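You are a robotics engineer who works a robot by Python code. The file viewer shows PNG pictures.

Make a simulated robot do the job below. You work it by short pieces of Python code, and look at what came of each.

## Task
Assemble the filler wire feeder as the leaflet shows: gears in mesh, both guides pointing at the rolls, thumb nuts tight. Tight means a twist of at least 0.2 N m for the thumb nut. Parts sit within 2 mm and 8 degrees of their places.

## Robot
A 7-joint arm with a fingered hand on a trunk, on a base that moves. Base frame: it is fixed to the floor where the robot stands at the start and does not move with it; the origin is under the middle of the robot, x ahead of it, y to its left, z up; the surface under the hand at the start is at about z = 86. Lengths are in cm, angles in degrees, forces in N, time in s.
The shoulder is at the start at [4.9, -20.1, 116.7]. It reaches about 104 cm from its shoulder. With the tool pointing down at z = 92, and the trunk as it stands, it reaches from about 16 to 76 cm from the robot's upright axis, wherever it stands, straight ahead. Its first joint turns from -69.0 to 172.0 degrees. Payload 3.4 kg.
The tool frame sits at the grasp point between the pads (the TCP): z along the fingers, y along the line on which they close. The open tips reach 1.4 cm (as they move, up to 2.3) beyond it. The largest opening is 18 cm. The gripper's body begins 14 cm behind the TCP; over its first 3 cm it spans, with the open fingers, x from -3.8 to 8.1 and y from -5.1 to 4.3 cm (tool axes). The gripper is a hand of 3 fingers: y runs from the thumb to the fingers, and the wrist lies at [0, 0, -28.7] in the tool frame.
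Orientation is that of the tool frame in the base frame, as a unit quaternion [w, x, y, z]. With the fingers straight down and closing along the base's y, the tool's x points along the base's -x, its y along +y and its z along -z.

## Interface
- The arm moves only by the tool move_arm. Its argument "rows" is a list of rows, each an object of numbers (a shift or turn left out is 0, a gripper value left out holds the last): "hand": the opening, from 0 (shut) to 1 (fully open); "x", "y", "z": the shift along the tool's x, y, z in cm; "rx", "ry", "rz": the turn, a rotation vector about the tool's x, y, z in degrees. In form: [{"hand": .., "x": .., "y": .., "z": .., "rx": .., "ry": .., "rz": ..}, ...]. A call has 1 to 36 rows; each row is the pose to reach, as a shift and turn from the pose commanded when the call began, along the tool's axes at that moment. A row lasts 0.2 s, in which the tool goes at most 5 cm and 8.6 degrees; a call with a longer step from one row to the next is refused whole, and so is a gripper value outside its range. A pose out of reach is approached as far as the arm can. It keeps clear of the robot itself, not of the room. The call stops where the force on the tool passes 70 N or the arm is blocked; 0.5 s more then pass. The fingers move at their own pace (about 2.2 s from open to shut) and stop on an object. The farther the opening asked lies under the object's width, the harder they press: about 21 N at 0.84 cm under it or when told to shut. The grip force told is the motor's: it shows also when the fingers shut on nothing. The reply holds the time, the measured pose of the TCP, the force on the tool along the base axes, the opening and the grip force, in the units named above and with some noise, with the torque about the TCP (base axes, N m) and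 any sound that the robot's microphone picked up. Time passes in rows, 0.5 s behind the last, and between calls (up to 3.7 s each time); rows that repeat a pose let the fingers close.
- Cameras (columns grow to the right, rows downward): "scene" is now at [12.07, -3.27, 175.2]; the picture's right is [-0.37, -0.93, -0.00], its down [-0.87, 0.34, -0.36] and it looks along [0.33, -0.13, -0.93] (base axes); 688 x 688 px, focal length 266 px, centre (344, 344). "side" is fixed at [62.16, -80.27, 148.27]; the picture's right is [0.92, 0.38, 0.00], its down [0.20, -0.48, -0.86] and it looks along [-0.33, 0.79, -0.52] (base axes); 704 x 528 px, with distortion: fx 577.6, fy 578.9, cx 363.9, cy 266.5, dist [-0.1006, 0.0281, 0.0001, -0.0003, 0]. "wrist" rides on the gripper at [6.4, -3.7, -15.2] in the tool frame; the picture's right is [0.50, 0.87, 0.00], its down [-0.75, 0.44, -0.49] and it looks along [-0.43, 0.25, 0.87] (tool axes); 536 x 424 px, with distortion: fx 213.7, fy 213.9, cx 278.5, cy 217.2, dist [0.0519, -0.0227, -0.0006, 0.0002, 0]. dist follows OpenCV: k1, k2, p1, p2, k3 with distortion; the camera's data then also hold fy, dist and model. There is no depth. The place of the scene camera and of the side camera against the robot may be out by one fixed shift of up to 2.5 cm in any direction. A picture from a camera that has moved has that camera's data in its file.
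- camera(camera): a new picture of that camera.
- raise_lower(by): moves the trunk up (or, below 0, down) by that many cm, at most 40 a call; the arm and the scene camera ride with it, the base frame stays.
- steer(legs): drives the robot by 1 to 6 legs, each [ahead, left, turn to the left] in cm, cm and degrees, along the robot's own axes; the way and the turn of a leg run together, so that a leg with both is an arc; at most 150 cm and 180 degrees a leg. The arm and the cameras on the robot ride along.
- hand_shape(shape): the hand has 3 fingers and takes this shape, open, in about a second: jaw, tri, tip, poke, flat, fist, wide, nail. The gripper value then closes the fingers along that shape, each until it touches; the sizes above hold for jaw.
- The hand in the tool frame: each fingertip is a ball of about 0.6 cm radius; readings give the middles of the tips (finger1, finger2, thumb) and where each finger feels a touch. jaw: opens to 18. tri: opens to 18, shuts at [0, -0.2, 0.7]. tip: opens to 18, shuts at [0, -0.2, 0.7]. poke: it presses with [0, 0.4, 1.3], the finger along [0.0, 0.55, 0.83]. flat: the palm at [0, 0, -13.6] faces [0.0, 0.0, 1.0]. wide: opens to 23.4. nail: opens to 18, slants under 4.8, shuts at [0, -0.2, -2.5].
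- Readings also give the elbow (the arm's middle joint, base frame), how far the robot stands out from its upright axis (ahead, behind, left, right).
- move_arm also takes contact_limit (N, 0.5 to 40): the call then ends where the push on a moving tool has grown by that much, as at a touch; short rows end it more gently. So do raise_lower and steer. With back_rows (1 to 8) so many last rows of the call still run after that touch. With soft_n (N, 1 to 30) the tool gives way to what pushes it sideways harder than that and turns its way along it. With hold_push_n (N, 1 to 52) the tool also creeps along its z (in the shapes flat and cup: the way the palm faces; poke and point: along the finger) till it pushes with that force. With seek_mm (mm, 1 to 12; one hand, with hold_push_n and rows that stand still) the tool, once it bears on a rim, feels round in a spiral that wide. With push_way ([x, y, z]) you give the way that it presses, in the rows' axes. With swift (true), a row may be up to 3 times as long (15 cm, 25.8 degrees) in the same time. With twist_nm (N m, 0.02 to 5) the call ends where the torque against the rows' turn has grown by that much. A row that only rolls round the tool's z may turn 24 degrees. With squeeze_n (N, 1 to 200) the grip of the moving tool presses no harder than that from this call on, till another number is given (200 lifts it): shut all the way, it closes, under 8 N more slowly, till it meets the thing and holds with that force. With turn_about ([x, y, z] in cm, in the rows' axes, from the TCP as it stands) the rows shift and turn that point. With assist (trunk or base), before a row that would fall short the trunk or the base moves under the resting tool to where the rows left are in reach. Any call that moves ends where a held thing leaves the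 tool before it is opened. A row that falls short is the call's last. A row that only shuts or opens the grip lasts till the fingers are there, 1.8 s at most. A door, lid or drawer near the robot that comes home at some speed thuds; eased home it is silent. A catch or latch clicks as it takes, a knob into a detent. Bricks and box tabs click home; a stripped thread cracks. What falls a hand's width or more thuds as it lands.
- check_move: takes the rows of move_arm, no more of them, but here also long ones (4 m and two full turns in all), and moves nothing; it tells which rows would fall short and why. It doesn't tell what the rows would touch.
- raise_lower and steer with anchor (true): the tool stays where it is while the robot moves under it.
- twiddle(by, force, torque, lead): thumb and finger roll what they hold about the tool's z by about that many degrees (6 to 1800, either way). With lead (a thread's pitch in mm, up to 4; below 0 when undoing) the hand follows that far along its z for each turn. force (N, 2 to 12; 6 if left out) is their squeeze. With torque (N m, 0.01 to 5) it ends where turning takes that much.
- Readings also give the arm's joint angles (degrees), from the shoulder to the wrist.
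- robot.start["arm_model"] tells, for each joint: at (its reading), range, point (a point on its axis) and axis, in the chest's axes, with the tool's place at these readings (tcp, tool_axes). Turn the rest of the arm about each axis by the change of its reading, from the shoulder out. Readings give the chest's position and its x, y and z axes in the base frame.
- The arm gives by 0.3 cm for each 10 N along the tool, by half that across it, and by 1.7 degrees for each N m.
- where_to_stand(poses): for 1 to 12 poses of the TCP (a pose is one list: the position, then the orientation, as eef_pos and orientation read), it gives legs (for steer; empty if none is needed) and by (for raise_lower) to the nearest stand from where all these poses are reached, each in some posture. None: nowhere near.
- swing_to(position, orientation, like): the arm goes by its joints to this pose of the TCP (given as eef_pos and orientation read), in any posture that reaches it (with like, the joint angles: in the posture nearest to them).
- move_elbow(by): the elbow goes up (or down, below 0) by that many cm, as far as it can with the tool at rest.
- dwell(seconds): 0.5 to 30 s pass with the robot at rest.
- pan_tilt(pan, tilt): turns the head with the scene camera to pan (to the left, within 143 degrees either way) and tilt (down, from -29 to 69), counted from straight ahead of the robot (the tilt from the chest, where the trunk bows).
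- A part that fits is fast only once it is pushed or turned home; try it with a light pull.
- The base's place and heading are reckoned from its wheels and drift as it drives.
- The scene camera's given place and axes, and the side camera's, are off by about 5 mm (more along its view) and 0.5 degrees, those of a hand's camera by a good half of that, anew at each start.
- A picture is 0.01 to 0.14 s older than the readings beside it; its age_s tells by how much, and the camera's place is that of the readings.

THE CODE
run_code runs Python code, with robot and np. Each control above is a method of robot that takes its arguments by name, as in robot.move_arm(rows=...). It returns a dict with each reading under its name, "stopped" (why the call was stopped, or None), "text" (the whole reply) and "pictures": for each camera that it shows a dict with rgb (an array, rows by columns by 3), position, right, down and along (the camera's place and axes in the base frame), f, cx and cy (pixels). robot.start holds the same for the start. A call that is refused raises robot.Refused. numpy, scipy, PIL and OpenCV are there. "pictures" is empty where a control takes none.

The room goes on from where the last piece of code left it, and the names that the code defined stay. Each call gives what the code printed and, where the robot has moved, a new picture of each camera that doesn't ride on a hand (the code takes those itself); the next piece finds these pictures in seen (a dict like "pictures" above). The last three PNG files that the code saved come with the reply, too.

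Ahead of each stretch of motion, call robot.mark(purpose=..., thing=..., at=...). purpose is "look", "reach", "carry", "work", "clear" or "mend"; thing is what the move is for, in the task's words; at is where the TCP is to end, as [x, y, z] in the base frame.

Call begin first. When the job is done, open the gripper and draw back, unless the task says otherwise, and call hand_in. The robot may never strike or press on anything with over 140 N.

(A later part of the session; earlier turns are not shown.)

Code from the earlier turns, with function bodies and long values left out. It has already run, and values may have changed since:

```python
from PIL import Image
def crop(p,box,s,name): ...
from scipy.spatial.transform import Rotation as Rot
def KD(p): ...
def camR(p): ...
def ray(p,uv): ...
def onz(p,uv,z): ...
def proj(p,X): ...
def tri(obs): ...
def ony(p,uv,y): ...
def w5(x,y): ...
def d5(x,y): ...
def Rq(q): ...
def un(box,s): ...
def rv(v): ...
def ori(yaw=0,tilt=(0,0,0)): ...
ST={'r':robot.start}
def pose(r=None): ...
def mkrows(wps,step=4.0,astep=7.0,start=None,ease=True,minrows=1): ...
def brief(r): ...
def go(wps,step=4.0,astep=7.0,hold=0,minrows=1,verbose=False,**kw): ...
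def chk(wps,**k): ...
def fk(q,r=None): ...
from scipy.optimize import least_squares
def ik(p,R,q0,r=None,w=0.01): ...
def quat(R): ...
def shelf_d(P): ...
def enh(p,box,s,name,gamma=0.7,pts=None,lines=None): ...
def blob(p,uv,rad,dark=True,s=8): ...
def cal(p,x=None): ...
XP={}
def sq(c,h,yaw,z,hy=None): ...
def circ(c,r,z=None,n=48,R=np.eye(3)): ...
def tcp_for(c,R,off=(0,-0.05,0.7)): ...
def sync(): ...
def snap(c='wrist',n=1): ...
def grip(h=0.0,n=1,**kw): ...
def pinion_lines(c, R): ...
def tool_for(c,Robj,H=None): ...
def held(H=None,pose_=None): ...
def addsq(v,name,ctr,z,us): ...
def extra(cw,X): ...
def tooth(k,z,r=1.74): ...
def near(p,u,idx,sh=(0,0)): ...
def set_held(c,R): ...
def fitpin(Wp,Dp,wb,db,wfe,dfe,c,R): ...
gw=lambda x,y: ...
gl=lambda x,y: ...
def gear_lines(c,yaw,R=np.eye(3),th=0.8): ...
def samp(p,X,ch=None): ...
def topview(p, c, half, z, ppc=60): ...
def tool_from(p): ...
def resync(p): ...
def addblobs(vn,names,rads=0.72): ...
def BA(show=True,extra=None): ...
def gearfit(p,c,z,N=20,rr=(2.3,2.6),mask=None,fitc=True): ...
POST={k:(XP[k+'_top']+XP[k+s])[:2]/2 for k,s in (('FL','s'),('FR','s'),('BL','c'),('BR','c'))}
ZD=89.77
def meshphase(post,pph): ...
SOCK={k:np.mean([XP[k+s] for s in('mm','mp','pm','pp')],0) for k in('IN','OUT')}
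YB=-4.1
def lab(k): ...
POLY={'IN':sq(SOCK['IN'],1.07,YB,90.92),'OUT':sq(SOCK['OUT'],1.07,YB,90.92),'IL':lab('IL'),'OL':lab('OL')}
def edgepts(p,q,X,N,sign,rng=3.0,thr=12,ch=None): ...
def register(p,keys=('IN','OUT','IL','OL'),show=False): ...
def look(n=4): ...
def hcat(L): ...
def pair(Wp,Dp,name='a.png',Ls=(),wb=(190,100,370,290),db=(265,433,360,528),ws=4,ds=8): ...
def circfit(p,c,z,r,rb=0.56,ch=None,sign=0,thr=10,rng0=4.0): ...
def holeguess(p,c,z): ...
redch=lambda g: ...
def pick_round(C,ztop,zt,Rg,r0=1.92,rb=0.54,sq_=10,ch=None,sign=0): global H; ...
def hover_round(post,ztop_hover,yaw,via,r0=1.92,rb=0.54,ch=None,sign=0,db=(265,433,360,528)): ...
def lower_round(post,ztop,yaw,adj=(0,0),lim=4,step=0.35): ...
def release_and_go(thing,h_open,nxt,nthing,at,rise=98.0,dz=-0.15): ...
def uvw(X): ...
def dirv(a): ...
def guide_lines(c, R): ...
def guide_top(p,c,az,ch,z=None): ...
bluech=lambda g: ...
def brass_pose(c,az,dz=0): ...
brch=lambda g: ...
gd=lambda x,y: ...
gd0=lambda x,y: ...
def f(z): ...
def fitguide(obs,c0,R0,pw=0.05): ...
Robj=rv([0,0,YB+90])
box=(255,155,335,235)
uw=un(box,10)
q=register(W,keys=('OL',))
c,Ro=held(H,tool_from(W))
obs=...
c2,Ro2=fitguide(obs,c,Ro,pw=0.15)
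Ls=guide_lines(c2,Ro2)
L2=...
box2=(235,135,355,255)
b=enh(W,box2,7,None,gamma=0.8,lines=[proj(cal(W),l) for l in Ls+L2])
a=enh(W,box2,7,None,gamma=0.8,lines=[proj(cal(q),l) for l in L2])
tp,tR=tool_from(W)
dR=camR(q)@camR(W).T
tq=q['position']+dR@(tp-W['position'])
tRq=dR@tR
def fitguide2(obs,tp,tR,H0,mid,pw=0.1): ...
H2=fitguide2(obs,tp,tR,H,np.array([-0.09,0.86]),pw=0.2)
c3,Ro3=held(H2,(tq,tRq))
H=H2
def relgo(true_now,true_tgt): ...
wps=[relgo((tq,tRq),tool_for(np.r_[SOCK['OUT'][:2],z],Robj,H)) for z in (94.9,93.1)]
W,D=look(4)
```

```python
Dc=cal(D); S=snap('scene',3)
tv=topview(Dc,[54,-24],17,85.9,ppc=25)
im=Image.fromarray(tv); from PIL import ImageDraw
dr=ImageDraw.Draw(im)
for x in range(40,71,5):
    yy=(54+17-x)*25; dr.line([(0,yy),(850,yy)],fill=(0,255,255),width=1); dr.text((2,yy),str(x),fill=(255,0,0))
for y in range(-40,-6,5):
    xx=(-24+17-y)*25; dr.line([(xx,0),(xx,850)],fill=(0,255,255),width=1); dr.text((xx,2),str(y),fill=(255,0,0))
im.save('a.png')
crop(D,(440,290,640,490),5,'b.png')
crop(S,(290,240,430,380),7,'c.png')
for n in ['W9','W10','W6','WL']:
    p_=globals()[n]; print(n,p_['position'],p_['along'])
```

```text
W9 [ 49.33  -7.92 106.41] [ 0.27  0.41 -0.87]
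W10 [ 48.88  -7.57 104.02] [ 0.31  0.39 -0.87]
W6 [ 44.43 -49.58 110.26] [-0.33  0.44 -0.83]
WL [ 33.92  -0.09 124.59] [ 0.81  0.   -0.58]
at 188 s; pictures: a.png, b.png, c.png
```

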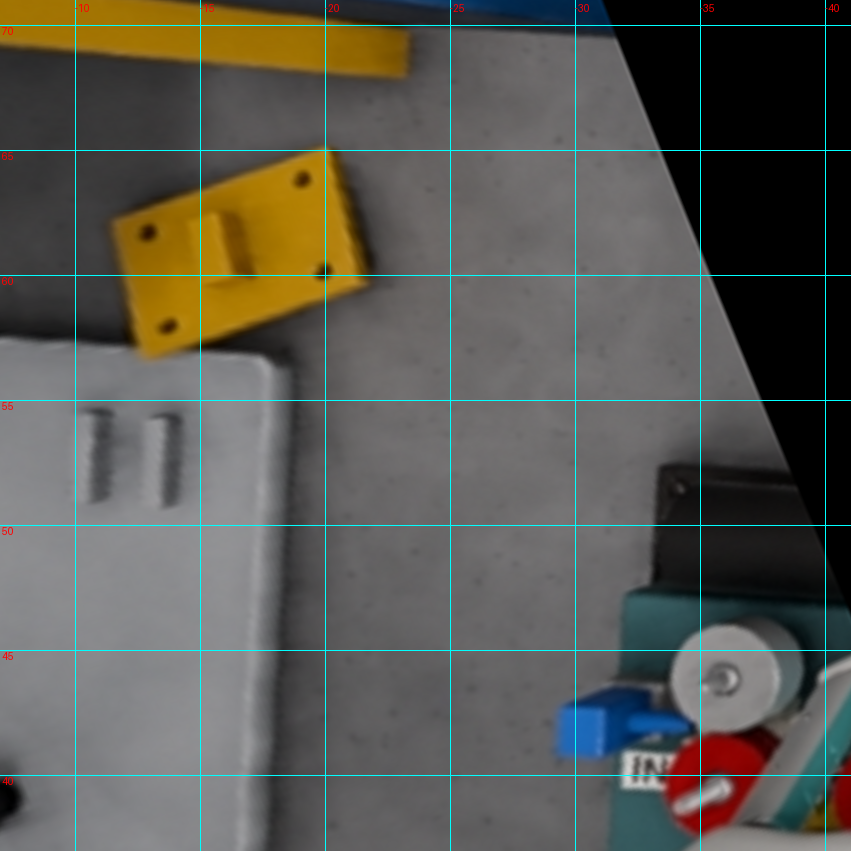

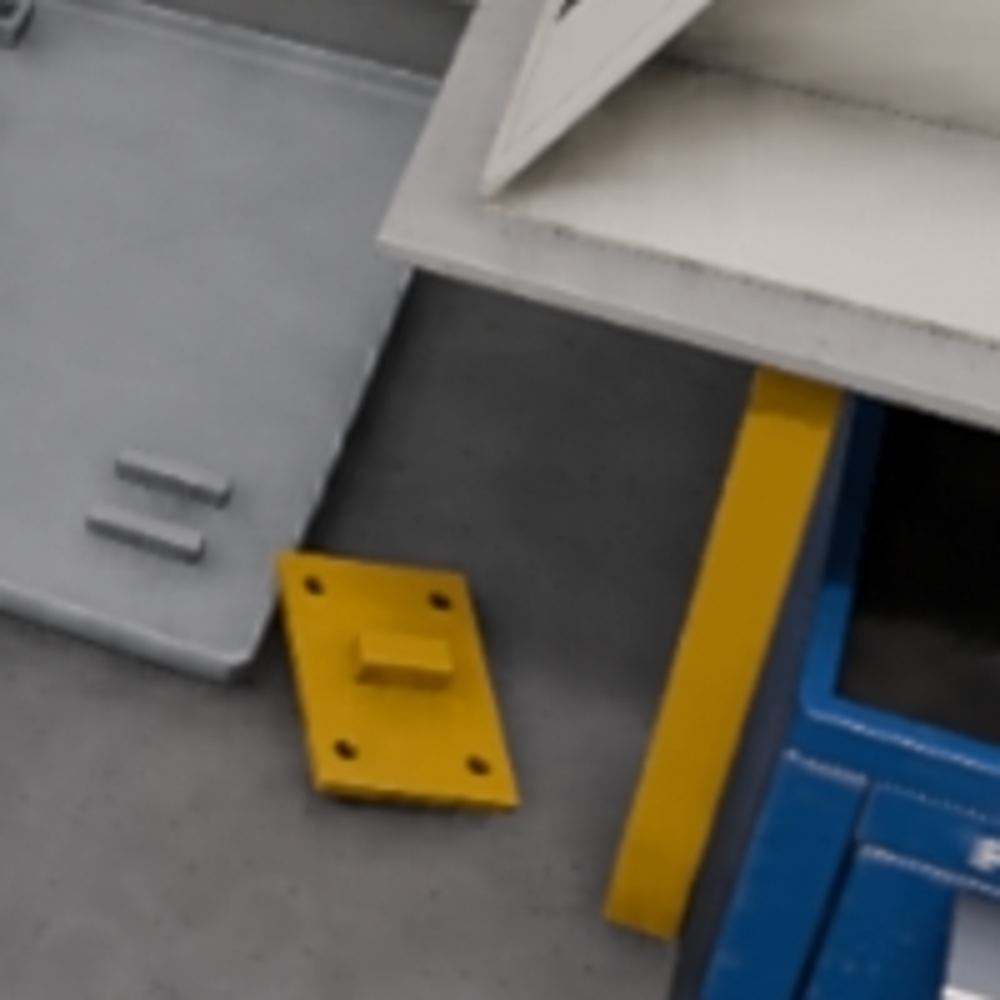

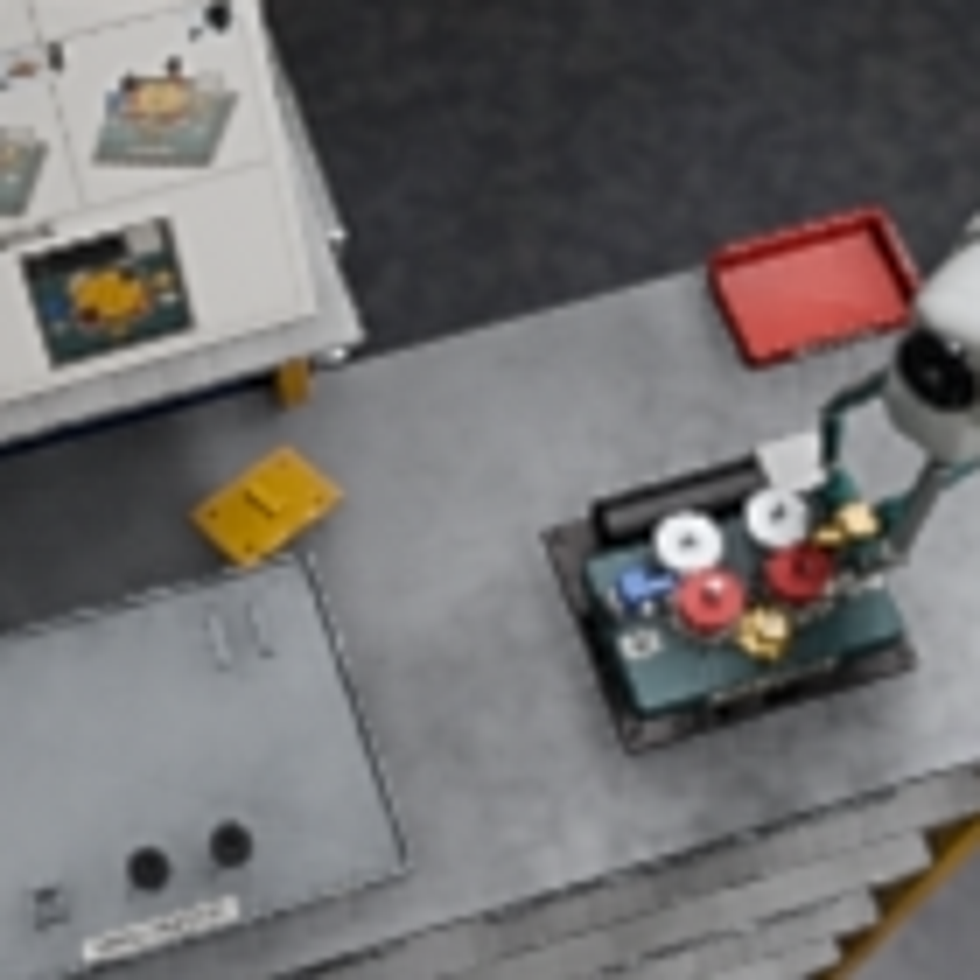

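```python
us=un((290,240,430,380),7); ub=un((440,290,640,490),5)
# register the scene picture on known points
pts=[([39.13,-7.86,88.45],us(231,843)),([39.47,-2.69,88.45],us(149,868)),(np.r_[POST['BL'][:2],92.57],us(688,543)),(np.r_[POST['BR'][:2],92.57],us(776,517)),([63.49,-20.07,86.61],us(285,465)),([59.89,-21.47,87.22],us(322,494)),([57.82,-15.83,87.63],us(249,549)),([61.41,-14.46,87.05],us(210,519))]
f=lambda x:np.r_[np.concatenate([proj(cal(S,x),X)[0]-np.array(uv) for X,uv in pts])/0.3,x[:3]/1.5,x[3:]/0.5]
xs=least_squares(f,np.zeros(6)).x; print(xs,np.round(f(xs)[:-6]*.3,1))
Sc=cal(S,xs)
print('shelf corner',tri([(Sc,us(362,336)),(Dc,ub(378,241))]))
print('leaflet corner',tri([(Sc,us(315,317)),(Dc,ub(483,195))]))
zc=tri([(Sc,us(362,336)),(Dc,ub(378,241))])[0][2]
print('front edge',onz(Dc,ub(478,0),zc),onz(Sc,us(0,440),zc),'right edge',onz(Dc,ub(1000,418),zc))
Rp=ori(60,22*dirv(170+90))
print('up axis',-Rp[:,2],'finger',Rp@[0,.55,.83],'cam',np.array([59.9,-21.5,88])+Rp@[6.4,-3.7,-15.2])
```

```text
[ 0.75 -0.32 -1.18  0.2  -0.1   0.04] [ 0.1 -0.   0.   0.  -0.   0.   0.2  0.  -0.5 -0.1 -0.3  0.5  0.2  0.   0.4 -0.6]
shelf corner (array([ 58.41, -24.24, 106.81]), [0.014203922636956606, 0.014203922636966758])
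leaflet corner (array([ 60.41, -22.13, 107.22]), [0.08355196262461513, 0.08355196262460562])
front edge [ 59.07 -12.82 106.81] [ 59.59  -3.32 106.81] right edge [ 72.49 -25.31 106.81]
up axis [-0.37  0.07  0.93] finger [-0.13  0.21 -0.96] cam [ 54.2  -27.89 102.58]
at 188 s; pictures: none, as the robot has not moved
```

```python
p,R=ST['cmd']
robot.mark(purpose="clear",thing="brass guide",at=[44.0,-50.5,100.0])
go([(p+[0,0,-0.05],R,0.14)],hold=1)
r=go([(p+[0,0,2.6],R),(np.array([44.0,-50.5,100.0]),ori(5))],step=2.2)
W,D=look(4); resync(W); Wout=W
q=register(W,keys=('OL','IL'))
Ls=guide_lines(np.r_[SOCK['OUT'][:2],93.37],Robj)+guide_lines(np.r_[SOCK['IN'][:2],93.37],rv([0,0,YB-90]))
print(proj(cal(W),[43,-51,93]))
box=(220,90,420,260)
Image.fromarray(hcat([enh(W,box,4,None,gamma=0.9),enh(W,box,4,None,gamma=0.9,lines=[proj(cal(q),l) for l in Ls])])).save('a.png')
```

```text
t 189.6 pos [ 42.66 -51.79  92.71] err [-0.05 -0.06  0.09] angerr [-0.05 -0.16 -0.06] F [0.7, -0.7, 0.7] M [-0.02, 0.02, -0.03] open 2.51 grip 0.1 stopped None
t 191.3 pos [ 43.91 -50.54 100.09] err [-0.09 -0.04  0.09] angerr [ 0.01 -0.23 -0.19] F [0.2, -0.4, 0.4] M [0.02, 0.0, -0.01] open 2.55 grip 0.1 stopped None
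tool [ 44.04 -50.6  100.05] [ 43.91 -50.54 100.09]
reg [ 0.02  0.11  0.   -0.04  0.02  0.01] n 26 mad 0.08
[[283.01 165.53]]
at 191 s; pictures: scene, side, a.png
```

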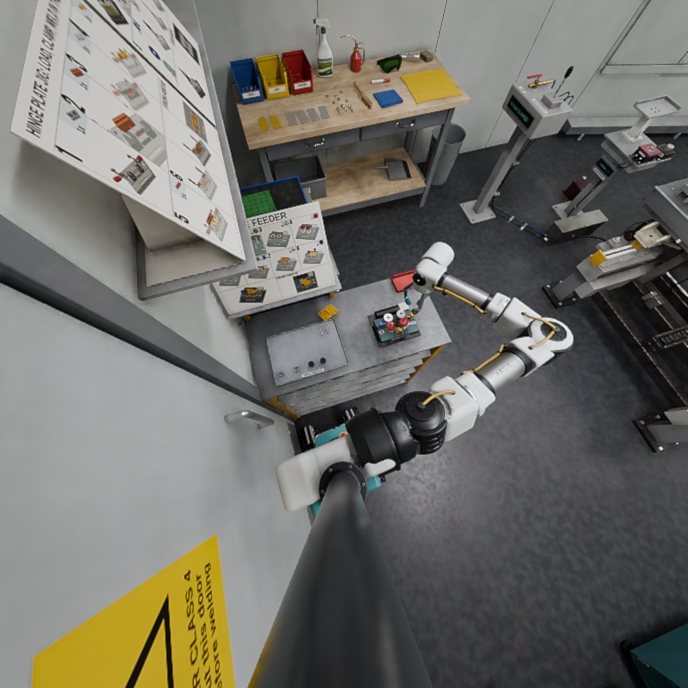

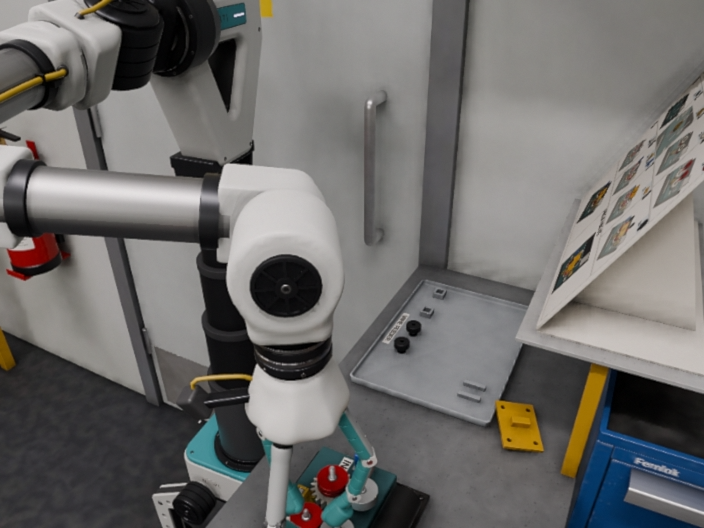

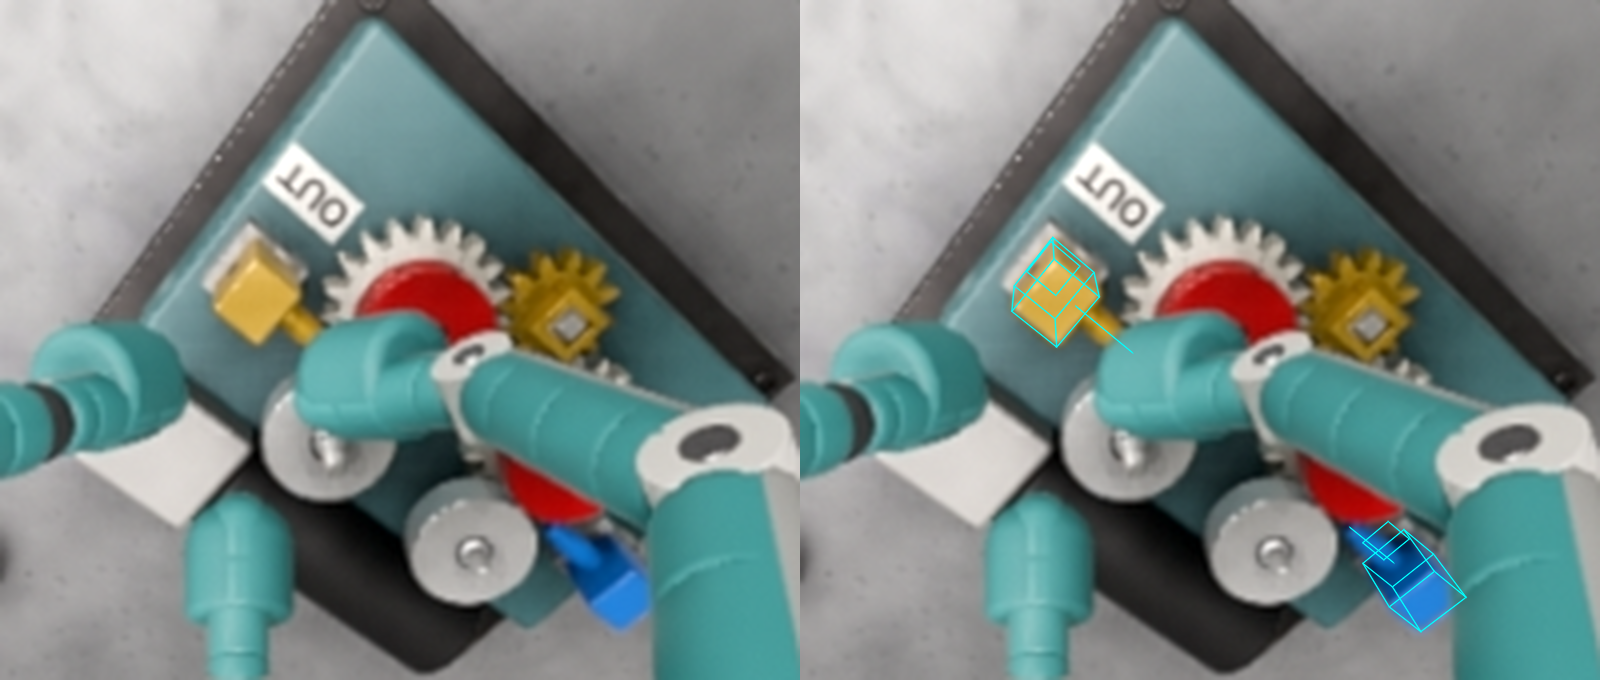

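```python
robot.mark(purpose="reach",thing="cover",at=[59.6,-21.8,88.2])
r=robot.hand_shape(shape="poke"); ST['r']=r; print(r['text'])
W,D=look(2)
Image.fromarray(W['rgb']).resize((1072,848),Image.BICUBIC).save('a.png')
```

```text
time_s: 192.9
eef_pos: [43.95, -50.54, 100.13]
orientation: [0.002, -0.042, 0.999, 0.0]
contact_force: [1.5, -0.4, 0.3]
moment: [0.01, 0.02, 0.03]
opening: 0.01
finger_force: 0.1
shape: poke
fingertips: [[1.19, 0.75, -4.08], [-1.14, 0.6, -4.09], [0.11, 0.17, 0.69]]
joint angles: [62.4, 84.8, -72.3, 113.6, 83.4, -81.8, -65.9]
elbow: [7.96, -58.04, 134.56]
trunk travel left (down, up): [-47.5, 6.8]
robot x, y, heading: [0.24, -0.25, 0.2]
stands out: [52.1, 25.6, 23.8, 66.1]
chest position: [0.36, -0.78, 136.8]
chest axes: [[1.0, 0.0, -0.0042], [0.0, 1.0, 0.0062], [0.0042, -0.0062, 1.0]]
head pan, tilt: [-21.5, 68.8]
at 193 s; pictures: scene, side, a.png
```

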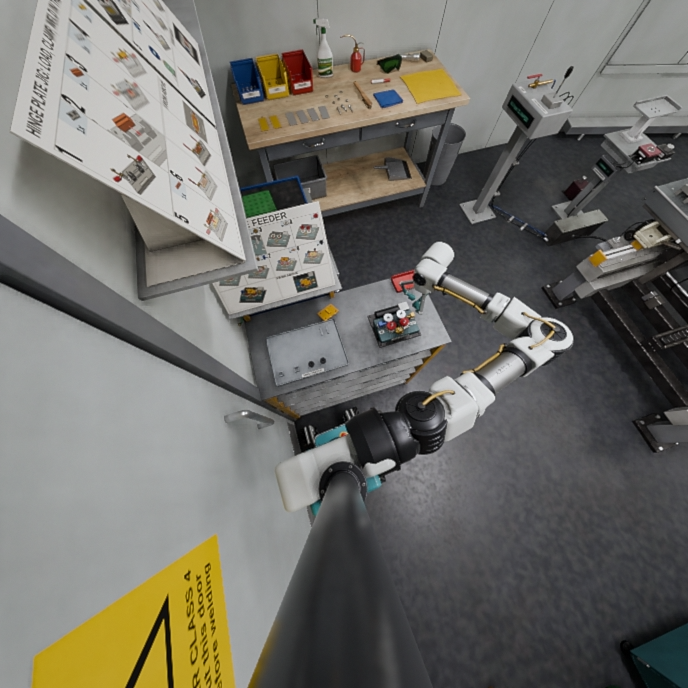

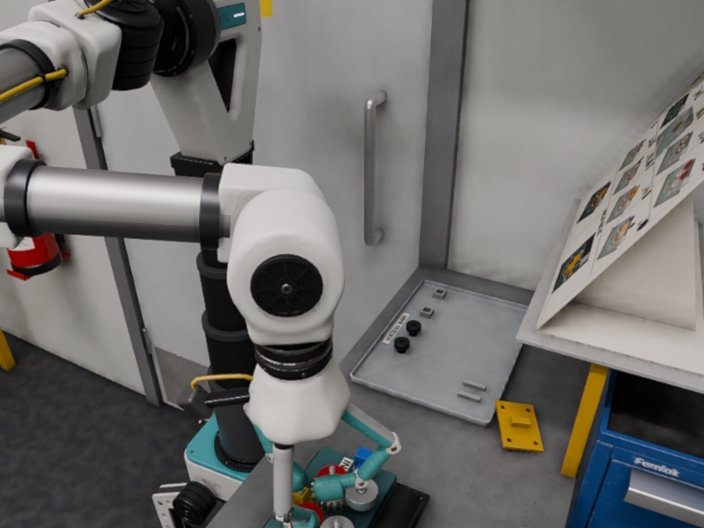

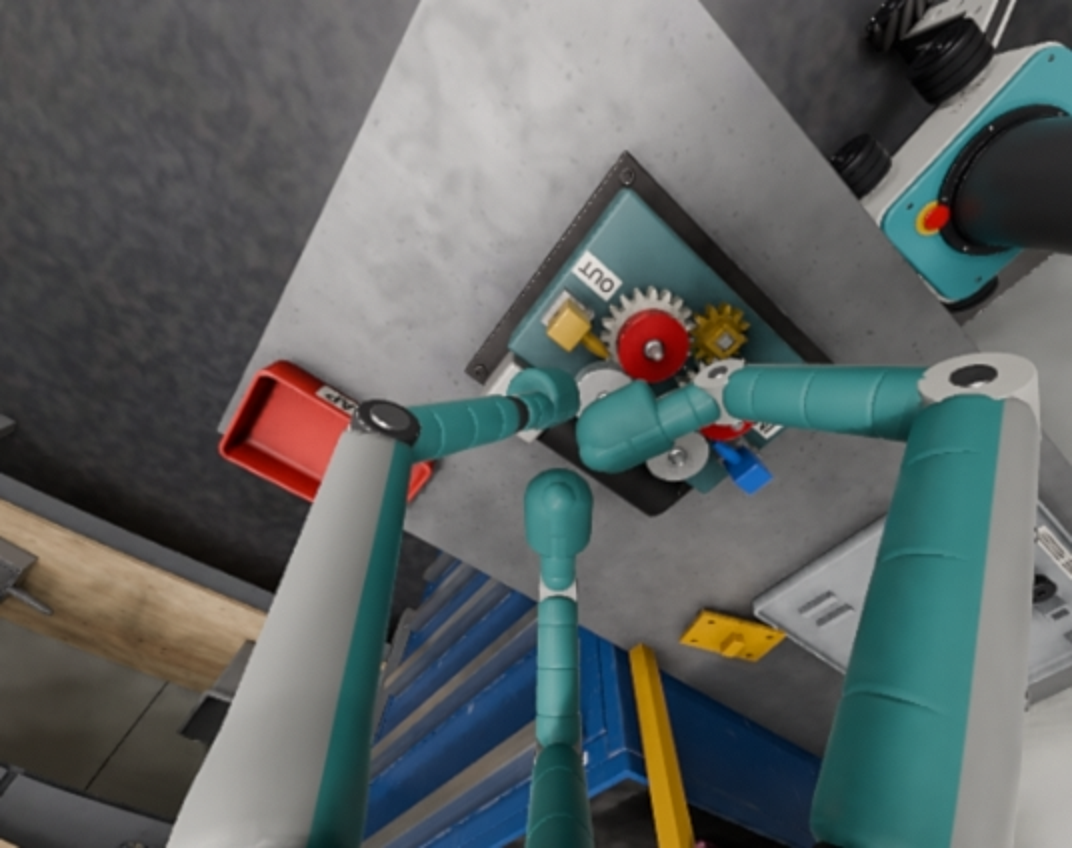

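```python
def handpts(shape='poke',r=1.5):
    P=[]
    def seg(a,b,rad):
        for t in np.linspace(0,1,5): P.append(np.r_[np.array(a)*(1-t)+np.array(b)*t,rad])
    if shape=='poke':
        ch=[[(0,.1,.7),(0,-2.4,-3),(0,-4.9,-7),(0,-3,-14)]]+[[(s*1.15,.67,-4.1),(s*4.3,2.5,-5.3),(s*7.3,4.2,-8.3),(s*2.6,1.5,-14)] for s in(1,-1)]
    else:
        ch=[[np.r_[(rr)*dirv(a)[:2],z] for rr,z in((r,.7),(r+2.6,-2.5),(r+3.8,-6.8),(3,-14))] for a in(30,150,-90)]
    for c in ch:
        for a,b in zip(c[:-1],c[1:]): seg(a,b,1.0)
    for z,rad in((-14,4.3),(-15.5,4.3),(-17,4.3),(-18.5,3.9),(-20,3.6),(-22,3.2),(-25,5),(-28,5.3),(-32,5)):
        for a in range(0,360,20): P.append(np.r_[rad*dirv(a)[:2],z,0])
    P.append(np.array([6.9,-4,-16,2.8])); return np.array(P)
SC=np.array([58.4,-24.24,106.8]); RS=rv([0,0,-3.7])
def shelfclear(p,R,P):
    X=(p+P[:,:3]@R.T-SC)@RS
    d=np.c_[np.maximum(-X[:,0],0),np.maximum(-X[:,1],0),np.maximum(np.maximum(X[:,2],-1.2-X[:,2]),0)]
    d1=np.linalg.norm(d,axis=1)-P[:,3]
    # leaflet: leaning board from 2 cm behind the corner
    n=np.array([-.75,0,.66]); s=(X-[2,0,0.4])@n
    d2=np.where(X[:,2]>0,np.hypot(np.maximum(s,0),np.maximum(2-X[:,1],0))-P[:,3],99)
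    return min(d1.min(),d2.min())
def pathposes(wps,**k):
    rows,_=mkrows(wps,**k); p0,R0=ST['cmd']
    return [(p0+R0@[r['x'],r['y'],r['z']],R0@rv([r['rx'],r['ry'],r['rz']])) for r in rows]
PP=handpts(); BT=np.array([0.05,0.12,0.7])
h4=np.array([59.89,-21.47,87.22])
def lean(yaw,a,az=172): return ori(yaw,a*dirv(az+90))
Rp=lean(60,24)
wps=[(np.array([49.5,-38,98.5]),lean(32,11)),(np.array([54.5,-28,93.0]),lean(53,21)),(h4+[0,0,2.0]-Rp@BT,Rp)]
print([round(shelfclear(p,R,PP),1) for p,R in pathposes(wps,step=3)], shelfclear(h4+[0,0,-.4]-Rp@BT,Rp,PP))
chk(wps,step=3); print(ik(wps[-1][0],Rp,np.array(ST['r']['joint angles'])))
```

```text
[np.float64(20.2), np.float64(16.9), np.float64(13.8), np.float64(10.9), np.float64(8.4), np.float64(6.5), np.float64(5.4), np.float64(5.6), np.float64(6.1), np.float64(4.2), np.float64(2.6), np.float64(1.4), np.float64(1.2)] 2.006058889078317
13 every row is in reach
fingertips at the last pose, as now bent (base frame): [[56.9, -21.8, 93.2], [58.1, -19.8, 93.6], [59.8, -21.3, 89.2]]
(array([ 58.67,  50.  , -88.21, 112.2 ,  38.26, -71.66, -78.51]), np.float64(0.01555000335004779))
at 193 s; pictures: scene, side
```

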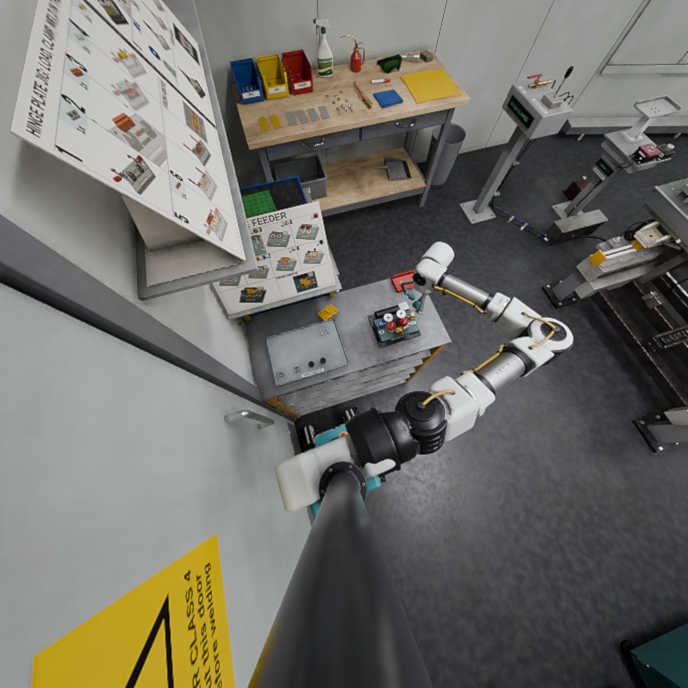

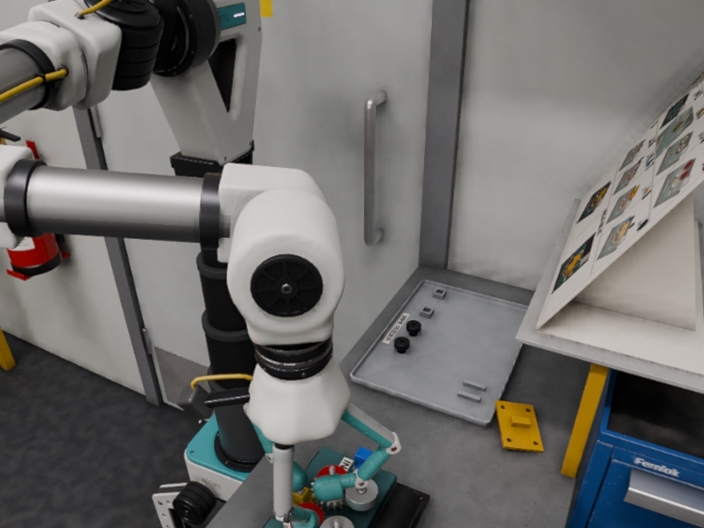

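```python
Rp=lean(60,27)
wps=[(np.array([49.5,-38,98.5]),lean(32,12)),(np.array([54.5,-28,93.0]),lean(53,24)),(h4+[-0.4,-0.2,2.1]-Rp@BT,Rp)]
print([round(float(shelfclear(p,R,PP)),1) for p,R in pathposes(wps,step=3)])
r=go(wps,step=3,hold=1,verbose=True)
W,D=look(4); resync(W); Wc,Dcv=W,D
Ls=[circ(XP[k],0.35) for k in('h1','h2','h3','h4')]+[circ(ST['cmd'][0]+ST['cmd'][1]@BT,0.6)]
pair(W,D,'a.png',Ls,wb=(200,130,400,330),db=(470,380,570,480),ws=4,ds=8)
```

```text
[20.2, 17.0, 13.9, 11.1, 8.6, 6.7, 5.7, 5.9, 6.7, 5.2, 3.6, 2.5, 2.1]
t 196.3 pos [ 59.15 -21.42  90.07] err [-0.14  0.22  0.07] angerr [0.08 0.36 0.36] F [-0.1, 0.6, -0.4] M [-0.01, -0.01, 0.03] open 0.01 grip 0.0 stopped None
time_s: 196.3
eef_pos: [59.15, -21.42, 90.07]
orientation: [0.182, -0.489, 0.841, -0.141]
contact_force: [-0.1, 0.6, -0.4]
moment: [-0.01, -0.01, 0.03]
opening: 0.01
finger_force: 0.0
shape: poke
fingertips: [[1.42, 0.73, -4.56], [-1.46, 0.77, -4.68], [-0.06, -0.01, 0.66]]
joint angles: [58.3, 51.2, -90.4, 114.8, 33.2, -71.1, -75.2]
elbow: [24.69, -48.01, 122.81]
joints allow a turn about the tool's z of: [330.0, -120.0]
trunk travel left (down, up): [-47.5, 6.8]
robot x, y, heading: [0.24, -0.25, 0.2]
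stands out: [61.4, 25.6, 23.8, 55.5]
chest position: [0.38, -0.62, 137.02]
chest axes: [[1.0, 0.0001, -0.0049], [0.0, 1.0, 0.0044], [0.0049, -0.0044, 1.0]]
head pan, tilt: [-21.5, 68.8]
tool [ 59.16 -21.48  90.08] [ 59.15 -21.42  90.07]
at 196 s; pictures: scene, side, a.png
```

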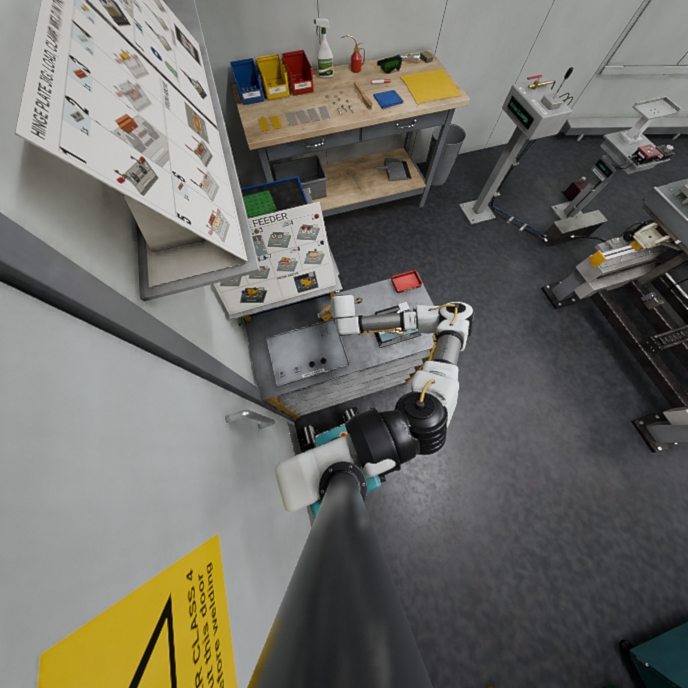

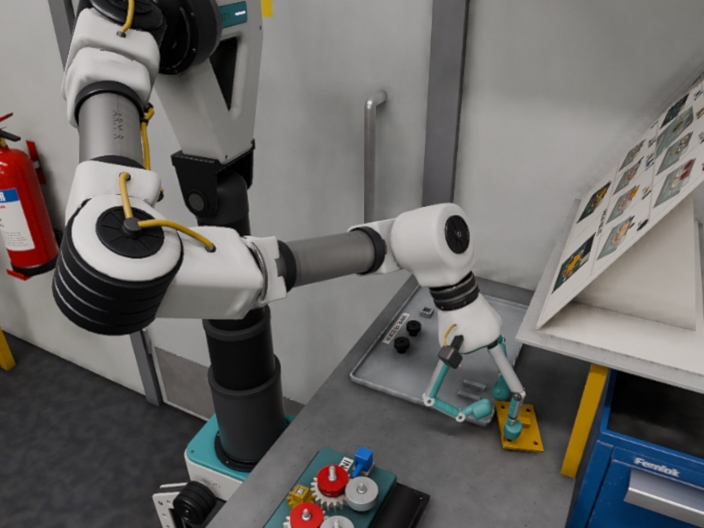

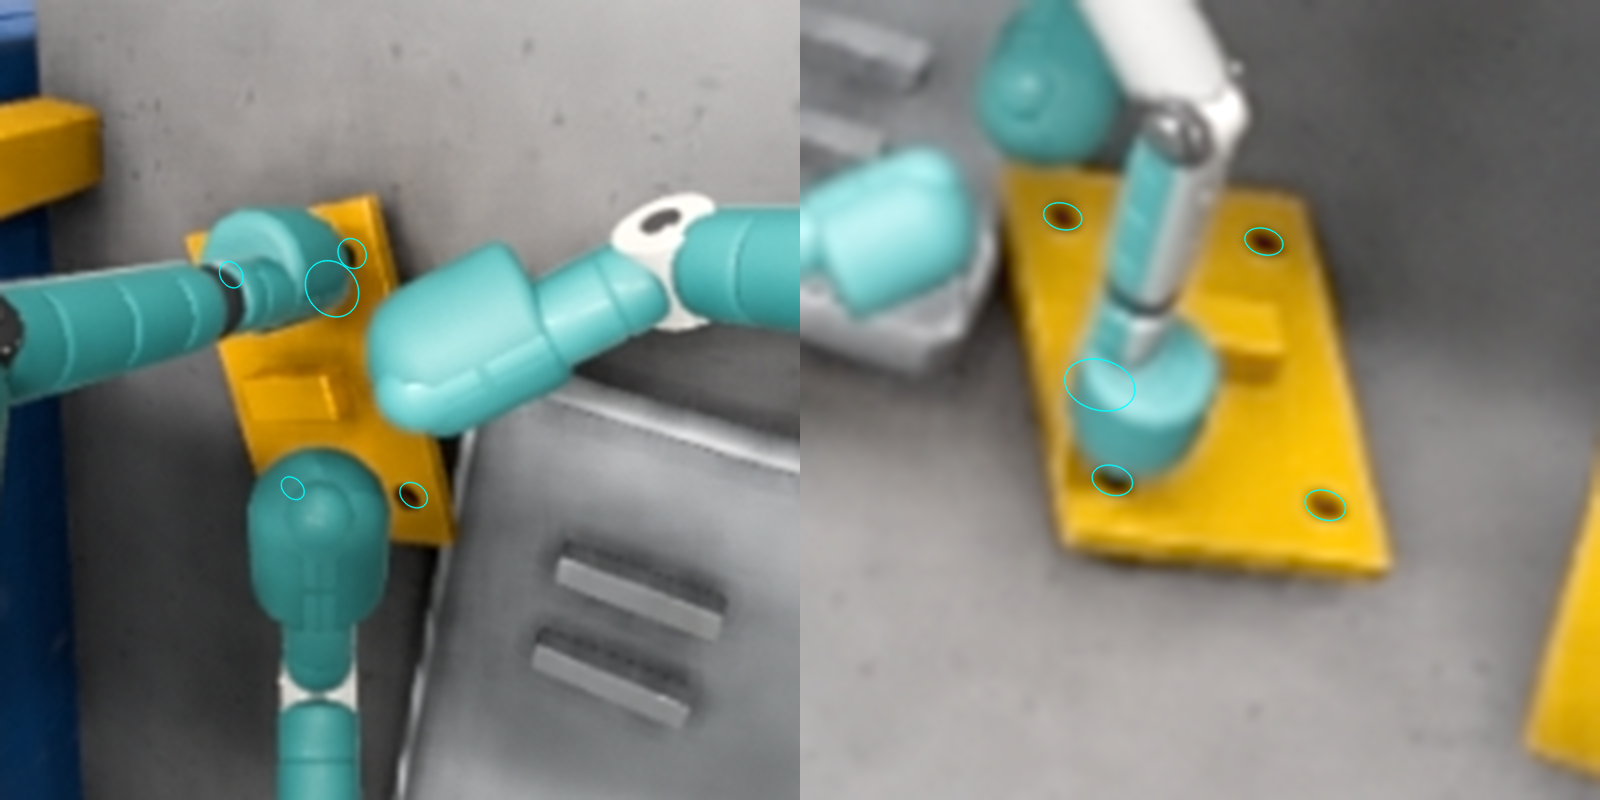

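```python
BT=np.array([0.0,0.05,0.68])
hh=h4+[0.03,0.0,0]
robot.mark(purpose="reach",thing="cover",at=list((hh+[0,0,-0.3]-Rp@BT).round(1)))
r=go([(hh+[0,0,1.1]-Rp@BT,Rp),(np.r_[hh[:2]+[-.05,-.03],86.55]-Rp@BT,Rp)],step=0.4,contact_limit=2.5,verbose=True)
W,D=look(4)
p,R=pose(); print('ball',p+R@np.array(r['fingertips'][2]))
Ls=[circ(XP[k],0.35) for k in('h1','h2','h3','h4')]+[circ(p+R@BT,0.6)]
pair(W,D,'a.png',Ls,wb=(200,130,400,330),db=(470,380,570,480),ws=4,ds=8)
```

```text
t 198.6 pos [ 59.77 -21.43  87.85] err [0.17 0.05 0.67] angerr [-0.16 -0.15 -0.31] F [-0.9, -0.2, 1.3] M [0.0, 0.01, -0.02] open 0.01 grip 0.1 stopped stopped in row 9: the force on the tool changed by as much as was asked; the commanded pose now lies on the row's line, as far along as the tool got
time_s: 198.6
eef_pos: [59.77, -21.43, 87.85]
orientation: [0.184, -0.484, 0.843, -0.146]
contact_force: [-0.9, -0.2, 1.3]
moment: [0.0, 0.01, -0.02]
opening: 0.01
finger_force: 0.1
shape: poke
fingertips: [[1.42, 0.73, -4.56], [-1.46, 0.77, -4.68], [-0.06, -0.01, 0.66]]
touch: [-, -, [0.31, 0.07, 1.45]]
joint angles: [56.5, 49.7, -90.8, 111.7, 30.9, -69.3, -74.4]
elbow: [24.57, -47.48, 121.88]
joints allow a turn about the tool's z of: [330.0, -130.0]
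trunk travel left (down, up): [-47.6, 6.7]
robot x, y, heading: [0.23, -0.25, 0.2]
stands out: [61.8, 25.5, 23.8, 54.9]
chest position: [0.42, -0.6, 136.93]
chest axes: [[1.0, 0.0, -0.0045], [0.0, 1.0, 0.0044], [0.0045, -0.0044, 1.0]]
head pan, tilt: [-21.5, 68.8]
stopped in row 9: the force on the tool changed by as much as was asked; the commanded pose now lies on the row's line, as far along as the tool got
ball [ 60.1  -21.43  87.28]
at 199 s; pictures: scene, side, a.png
```

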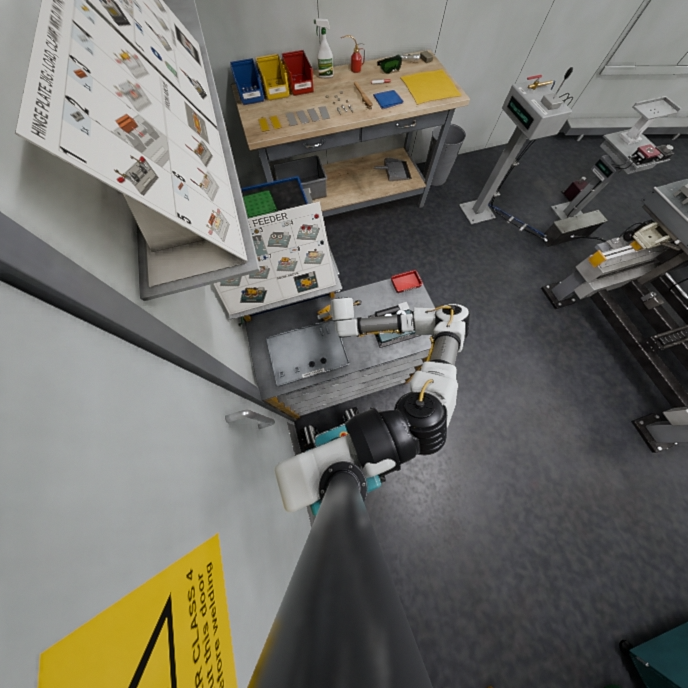

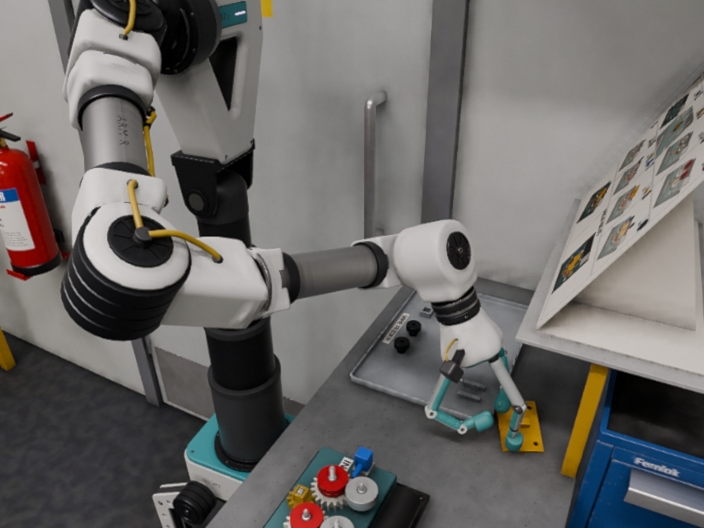

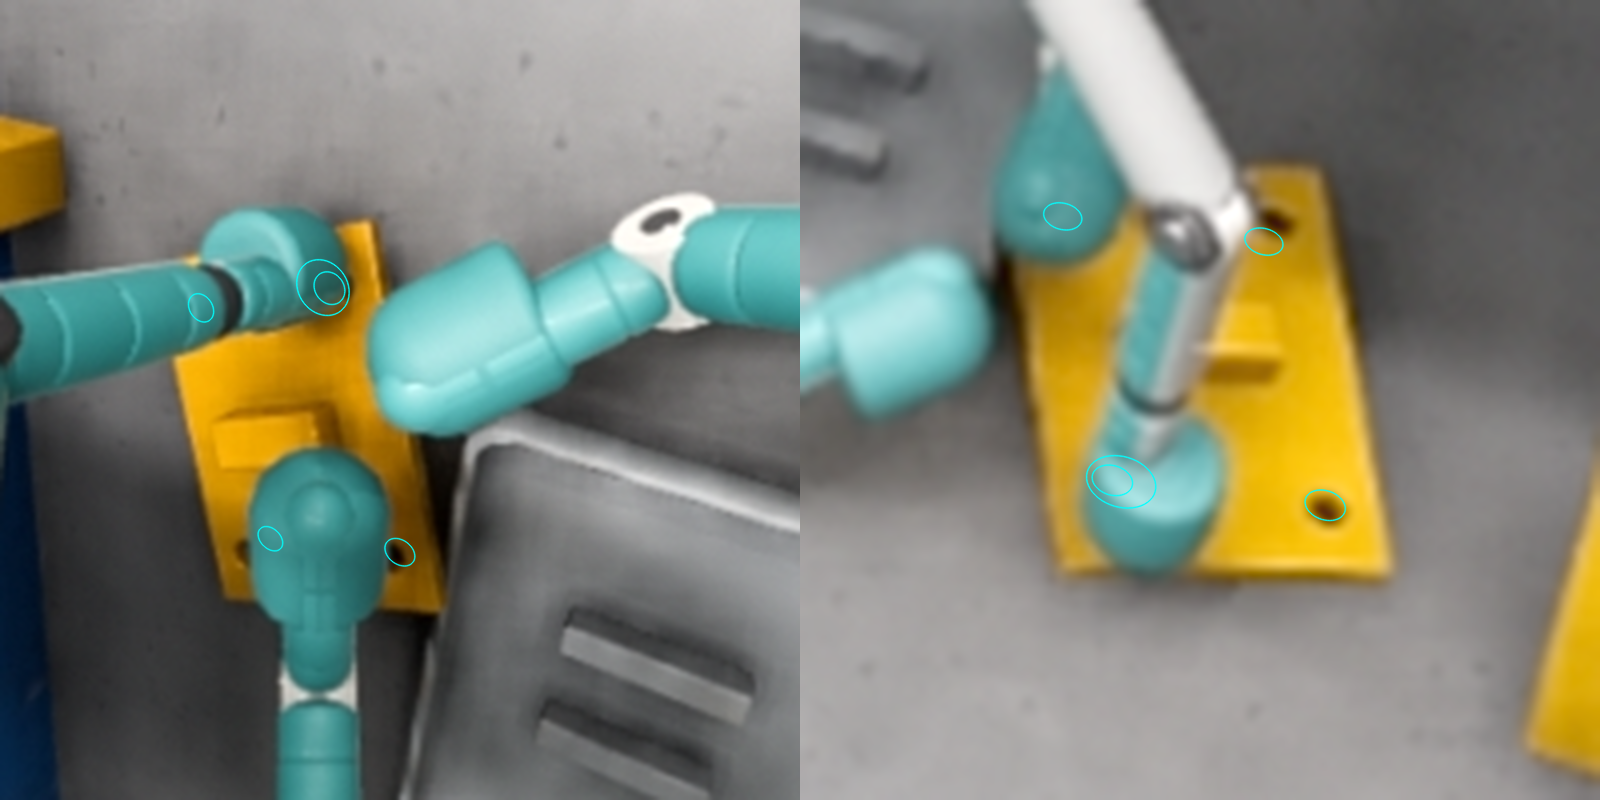

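```python
resync(W)
p,R=ST['cmd']
robot.mark(purpose="work",thing="cover",at=[55.0,-31.5,87.8])
pw=list((R.T@np.array([0,0,-1.])).round(3))
r=go([(p+3.5*dirv(263),R)],step=0.7,hold_push_n=3,push_way=pw,verbose=True)
W,D=look(3); resync(W)
pair(W,D,'a.png',[],wb=(200,130,400,330),db=(470,385,570,485),ws=4,ds=8)
```

```text
tool [ 59.61 -21.5   87.98] [ 59.77 -21.43  87.85]
t 200.3 pos [ 59.25 -25.03  87.42] err [-0.01 -0.09 -0.5 ] angerr [ 0.11 -0.   -0.08] F [0.0, 0.6, 0.3] M [-0.02, -0.02, -0.01] open 0.01 grip 0.1 stopped None
time_s: 200.3
eef_pos: [59.25, -25.03, 87.42]
orientation: [0.184, -0.484, 0.843, -0.145]
contact_force: [0.0, 0.6, 0.3]
moment: [-0.02, -0.02, -0.01]
opening: 0.01
finger_force: 0.1
shape: poke
fingertips: [[1.42, 0.73, -4.56], [-1.46, 0.77, -4.68], [-0.06, -0.01, 0.66]]
joint angles: [55.7, 54.0, -90.6, 112.1, 31.0, -65.9, -76.4]
elbow: [22.97, -49.05, 122.63]
joints allow a turn about the tool's z of: [340.0, -120.0]
trunk travel left (down, up): [-47.6, 6.7]
robot x, y, heading: [0.24, -0.25, 0.2]
stands out: [61.4, 25.6, 23.8, 57.0]
chest position: [0.47, -0.63, 136.93]
chest axes: [[1.0, 0.0, -0.0048], [0.0, 1.0, 0.0046], [0.0048, -0.0046, 1.0]]
head pan, tilt: [-21.5, 68.8]
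tool [ 59.21 -25.08  87.5 ] [ 59.25 -25.03  87.42]
at 200 s; pictures: scene, side, a.png
```

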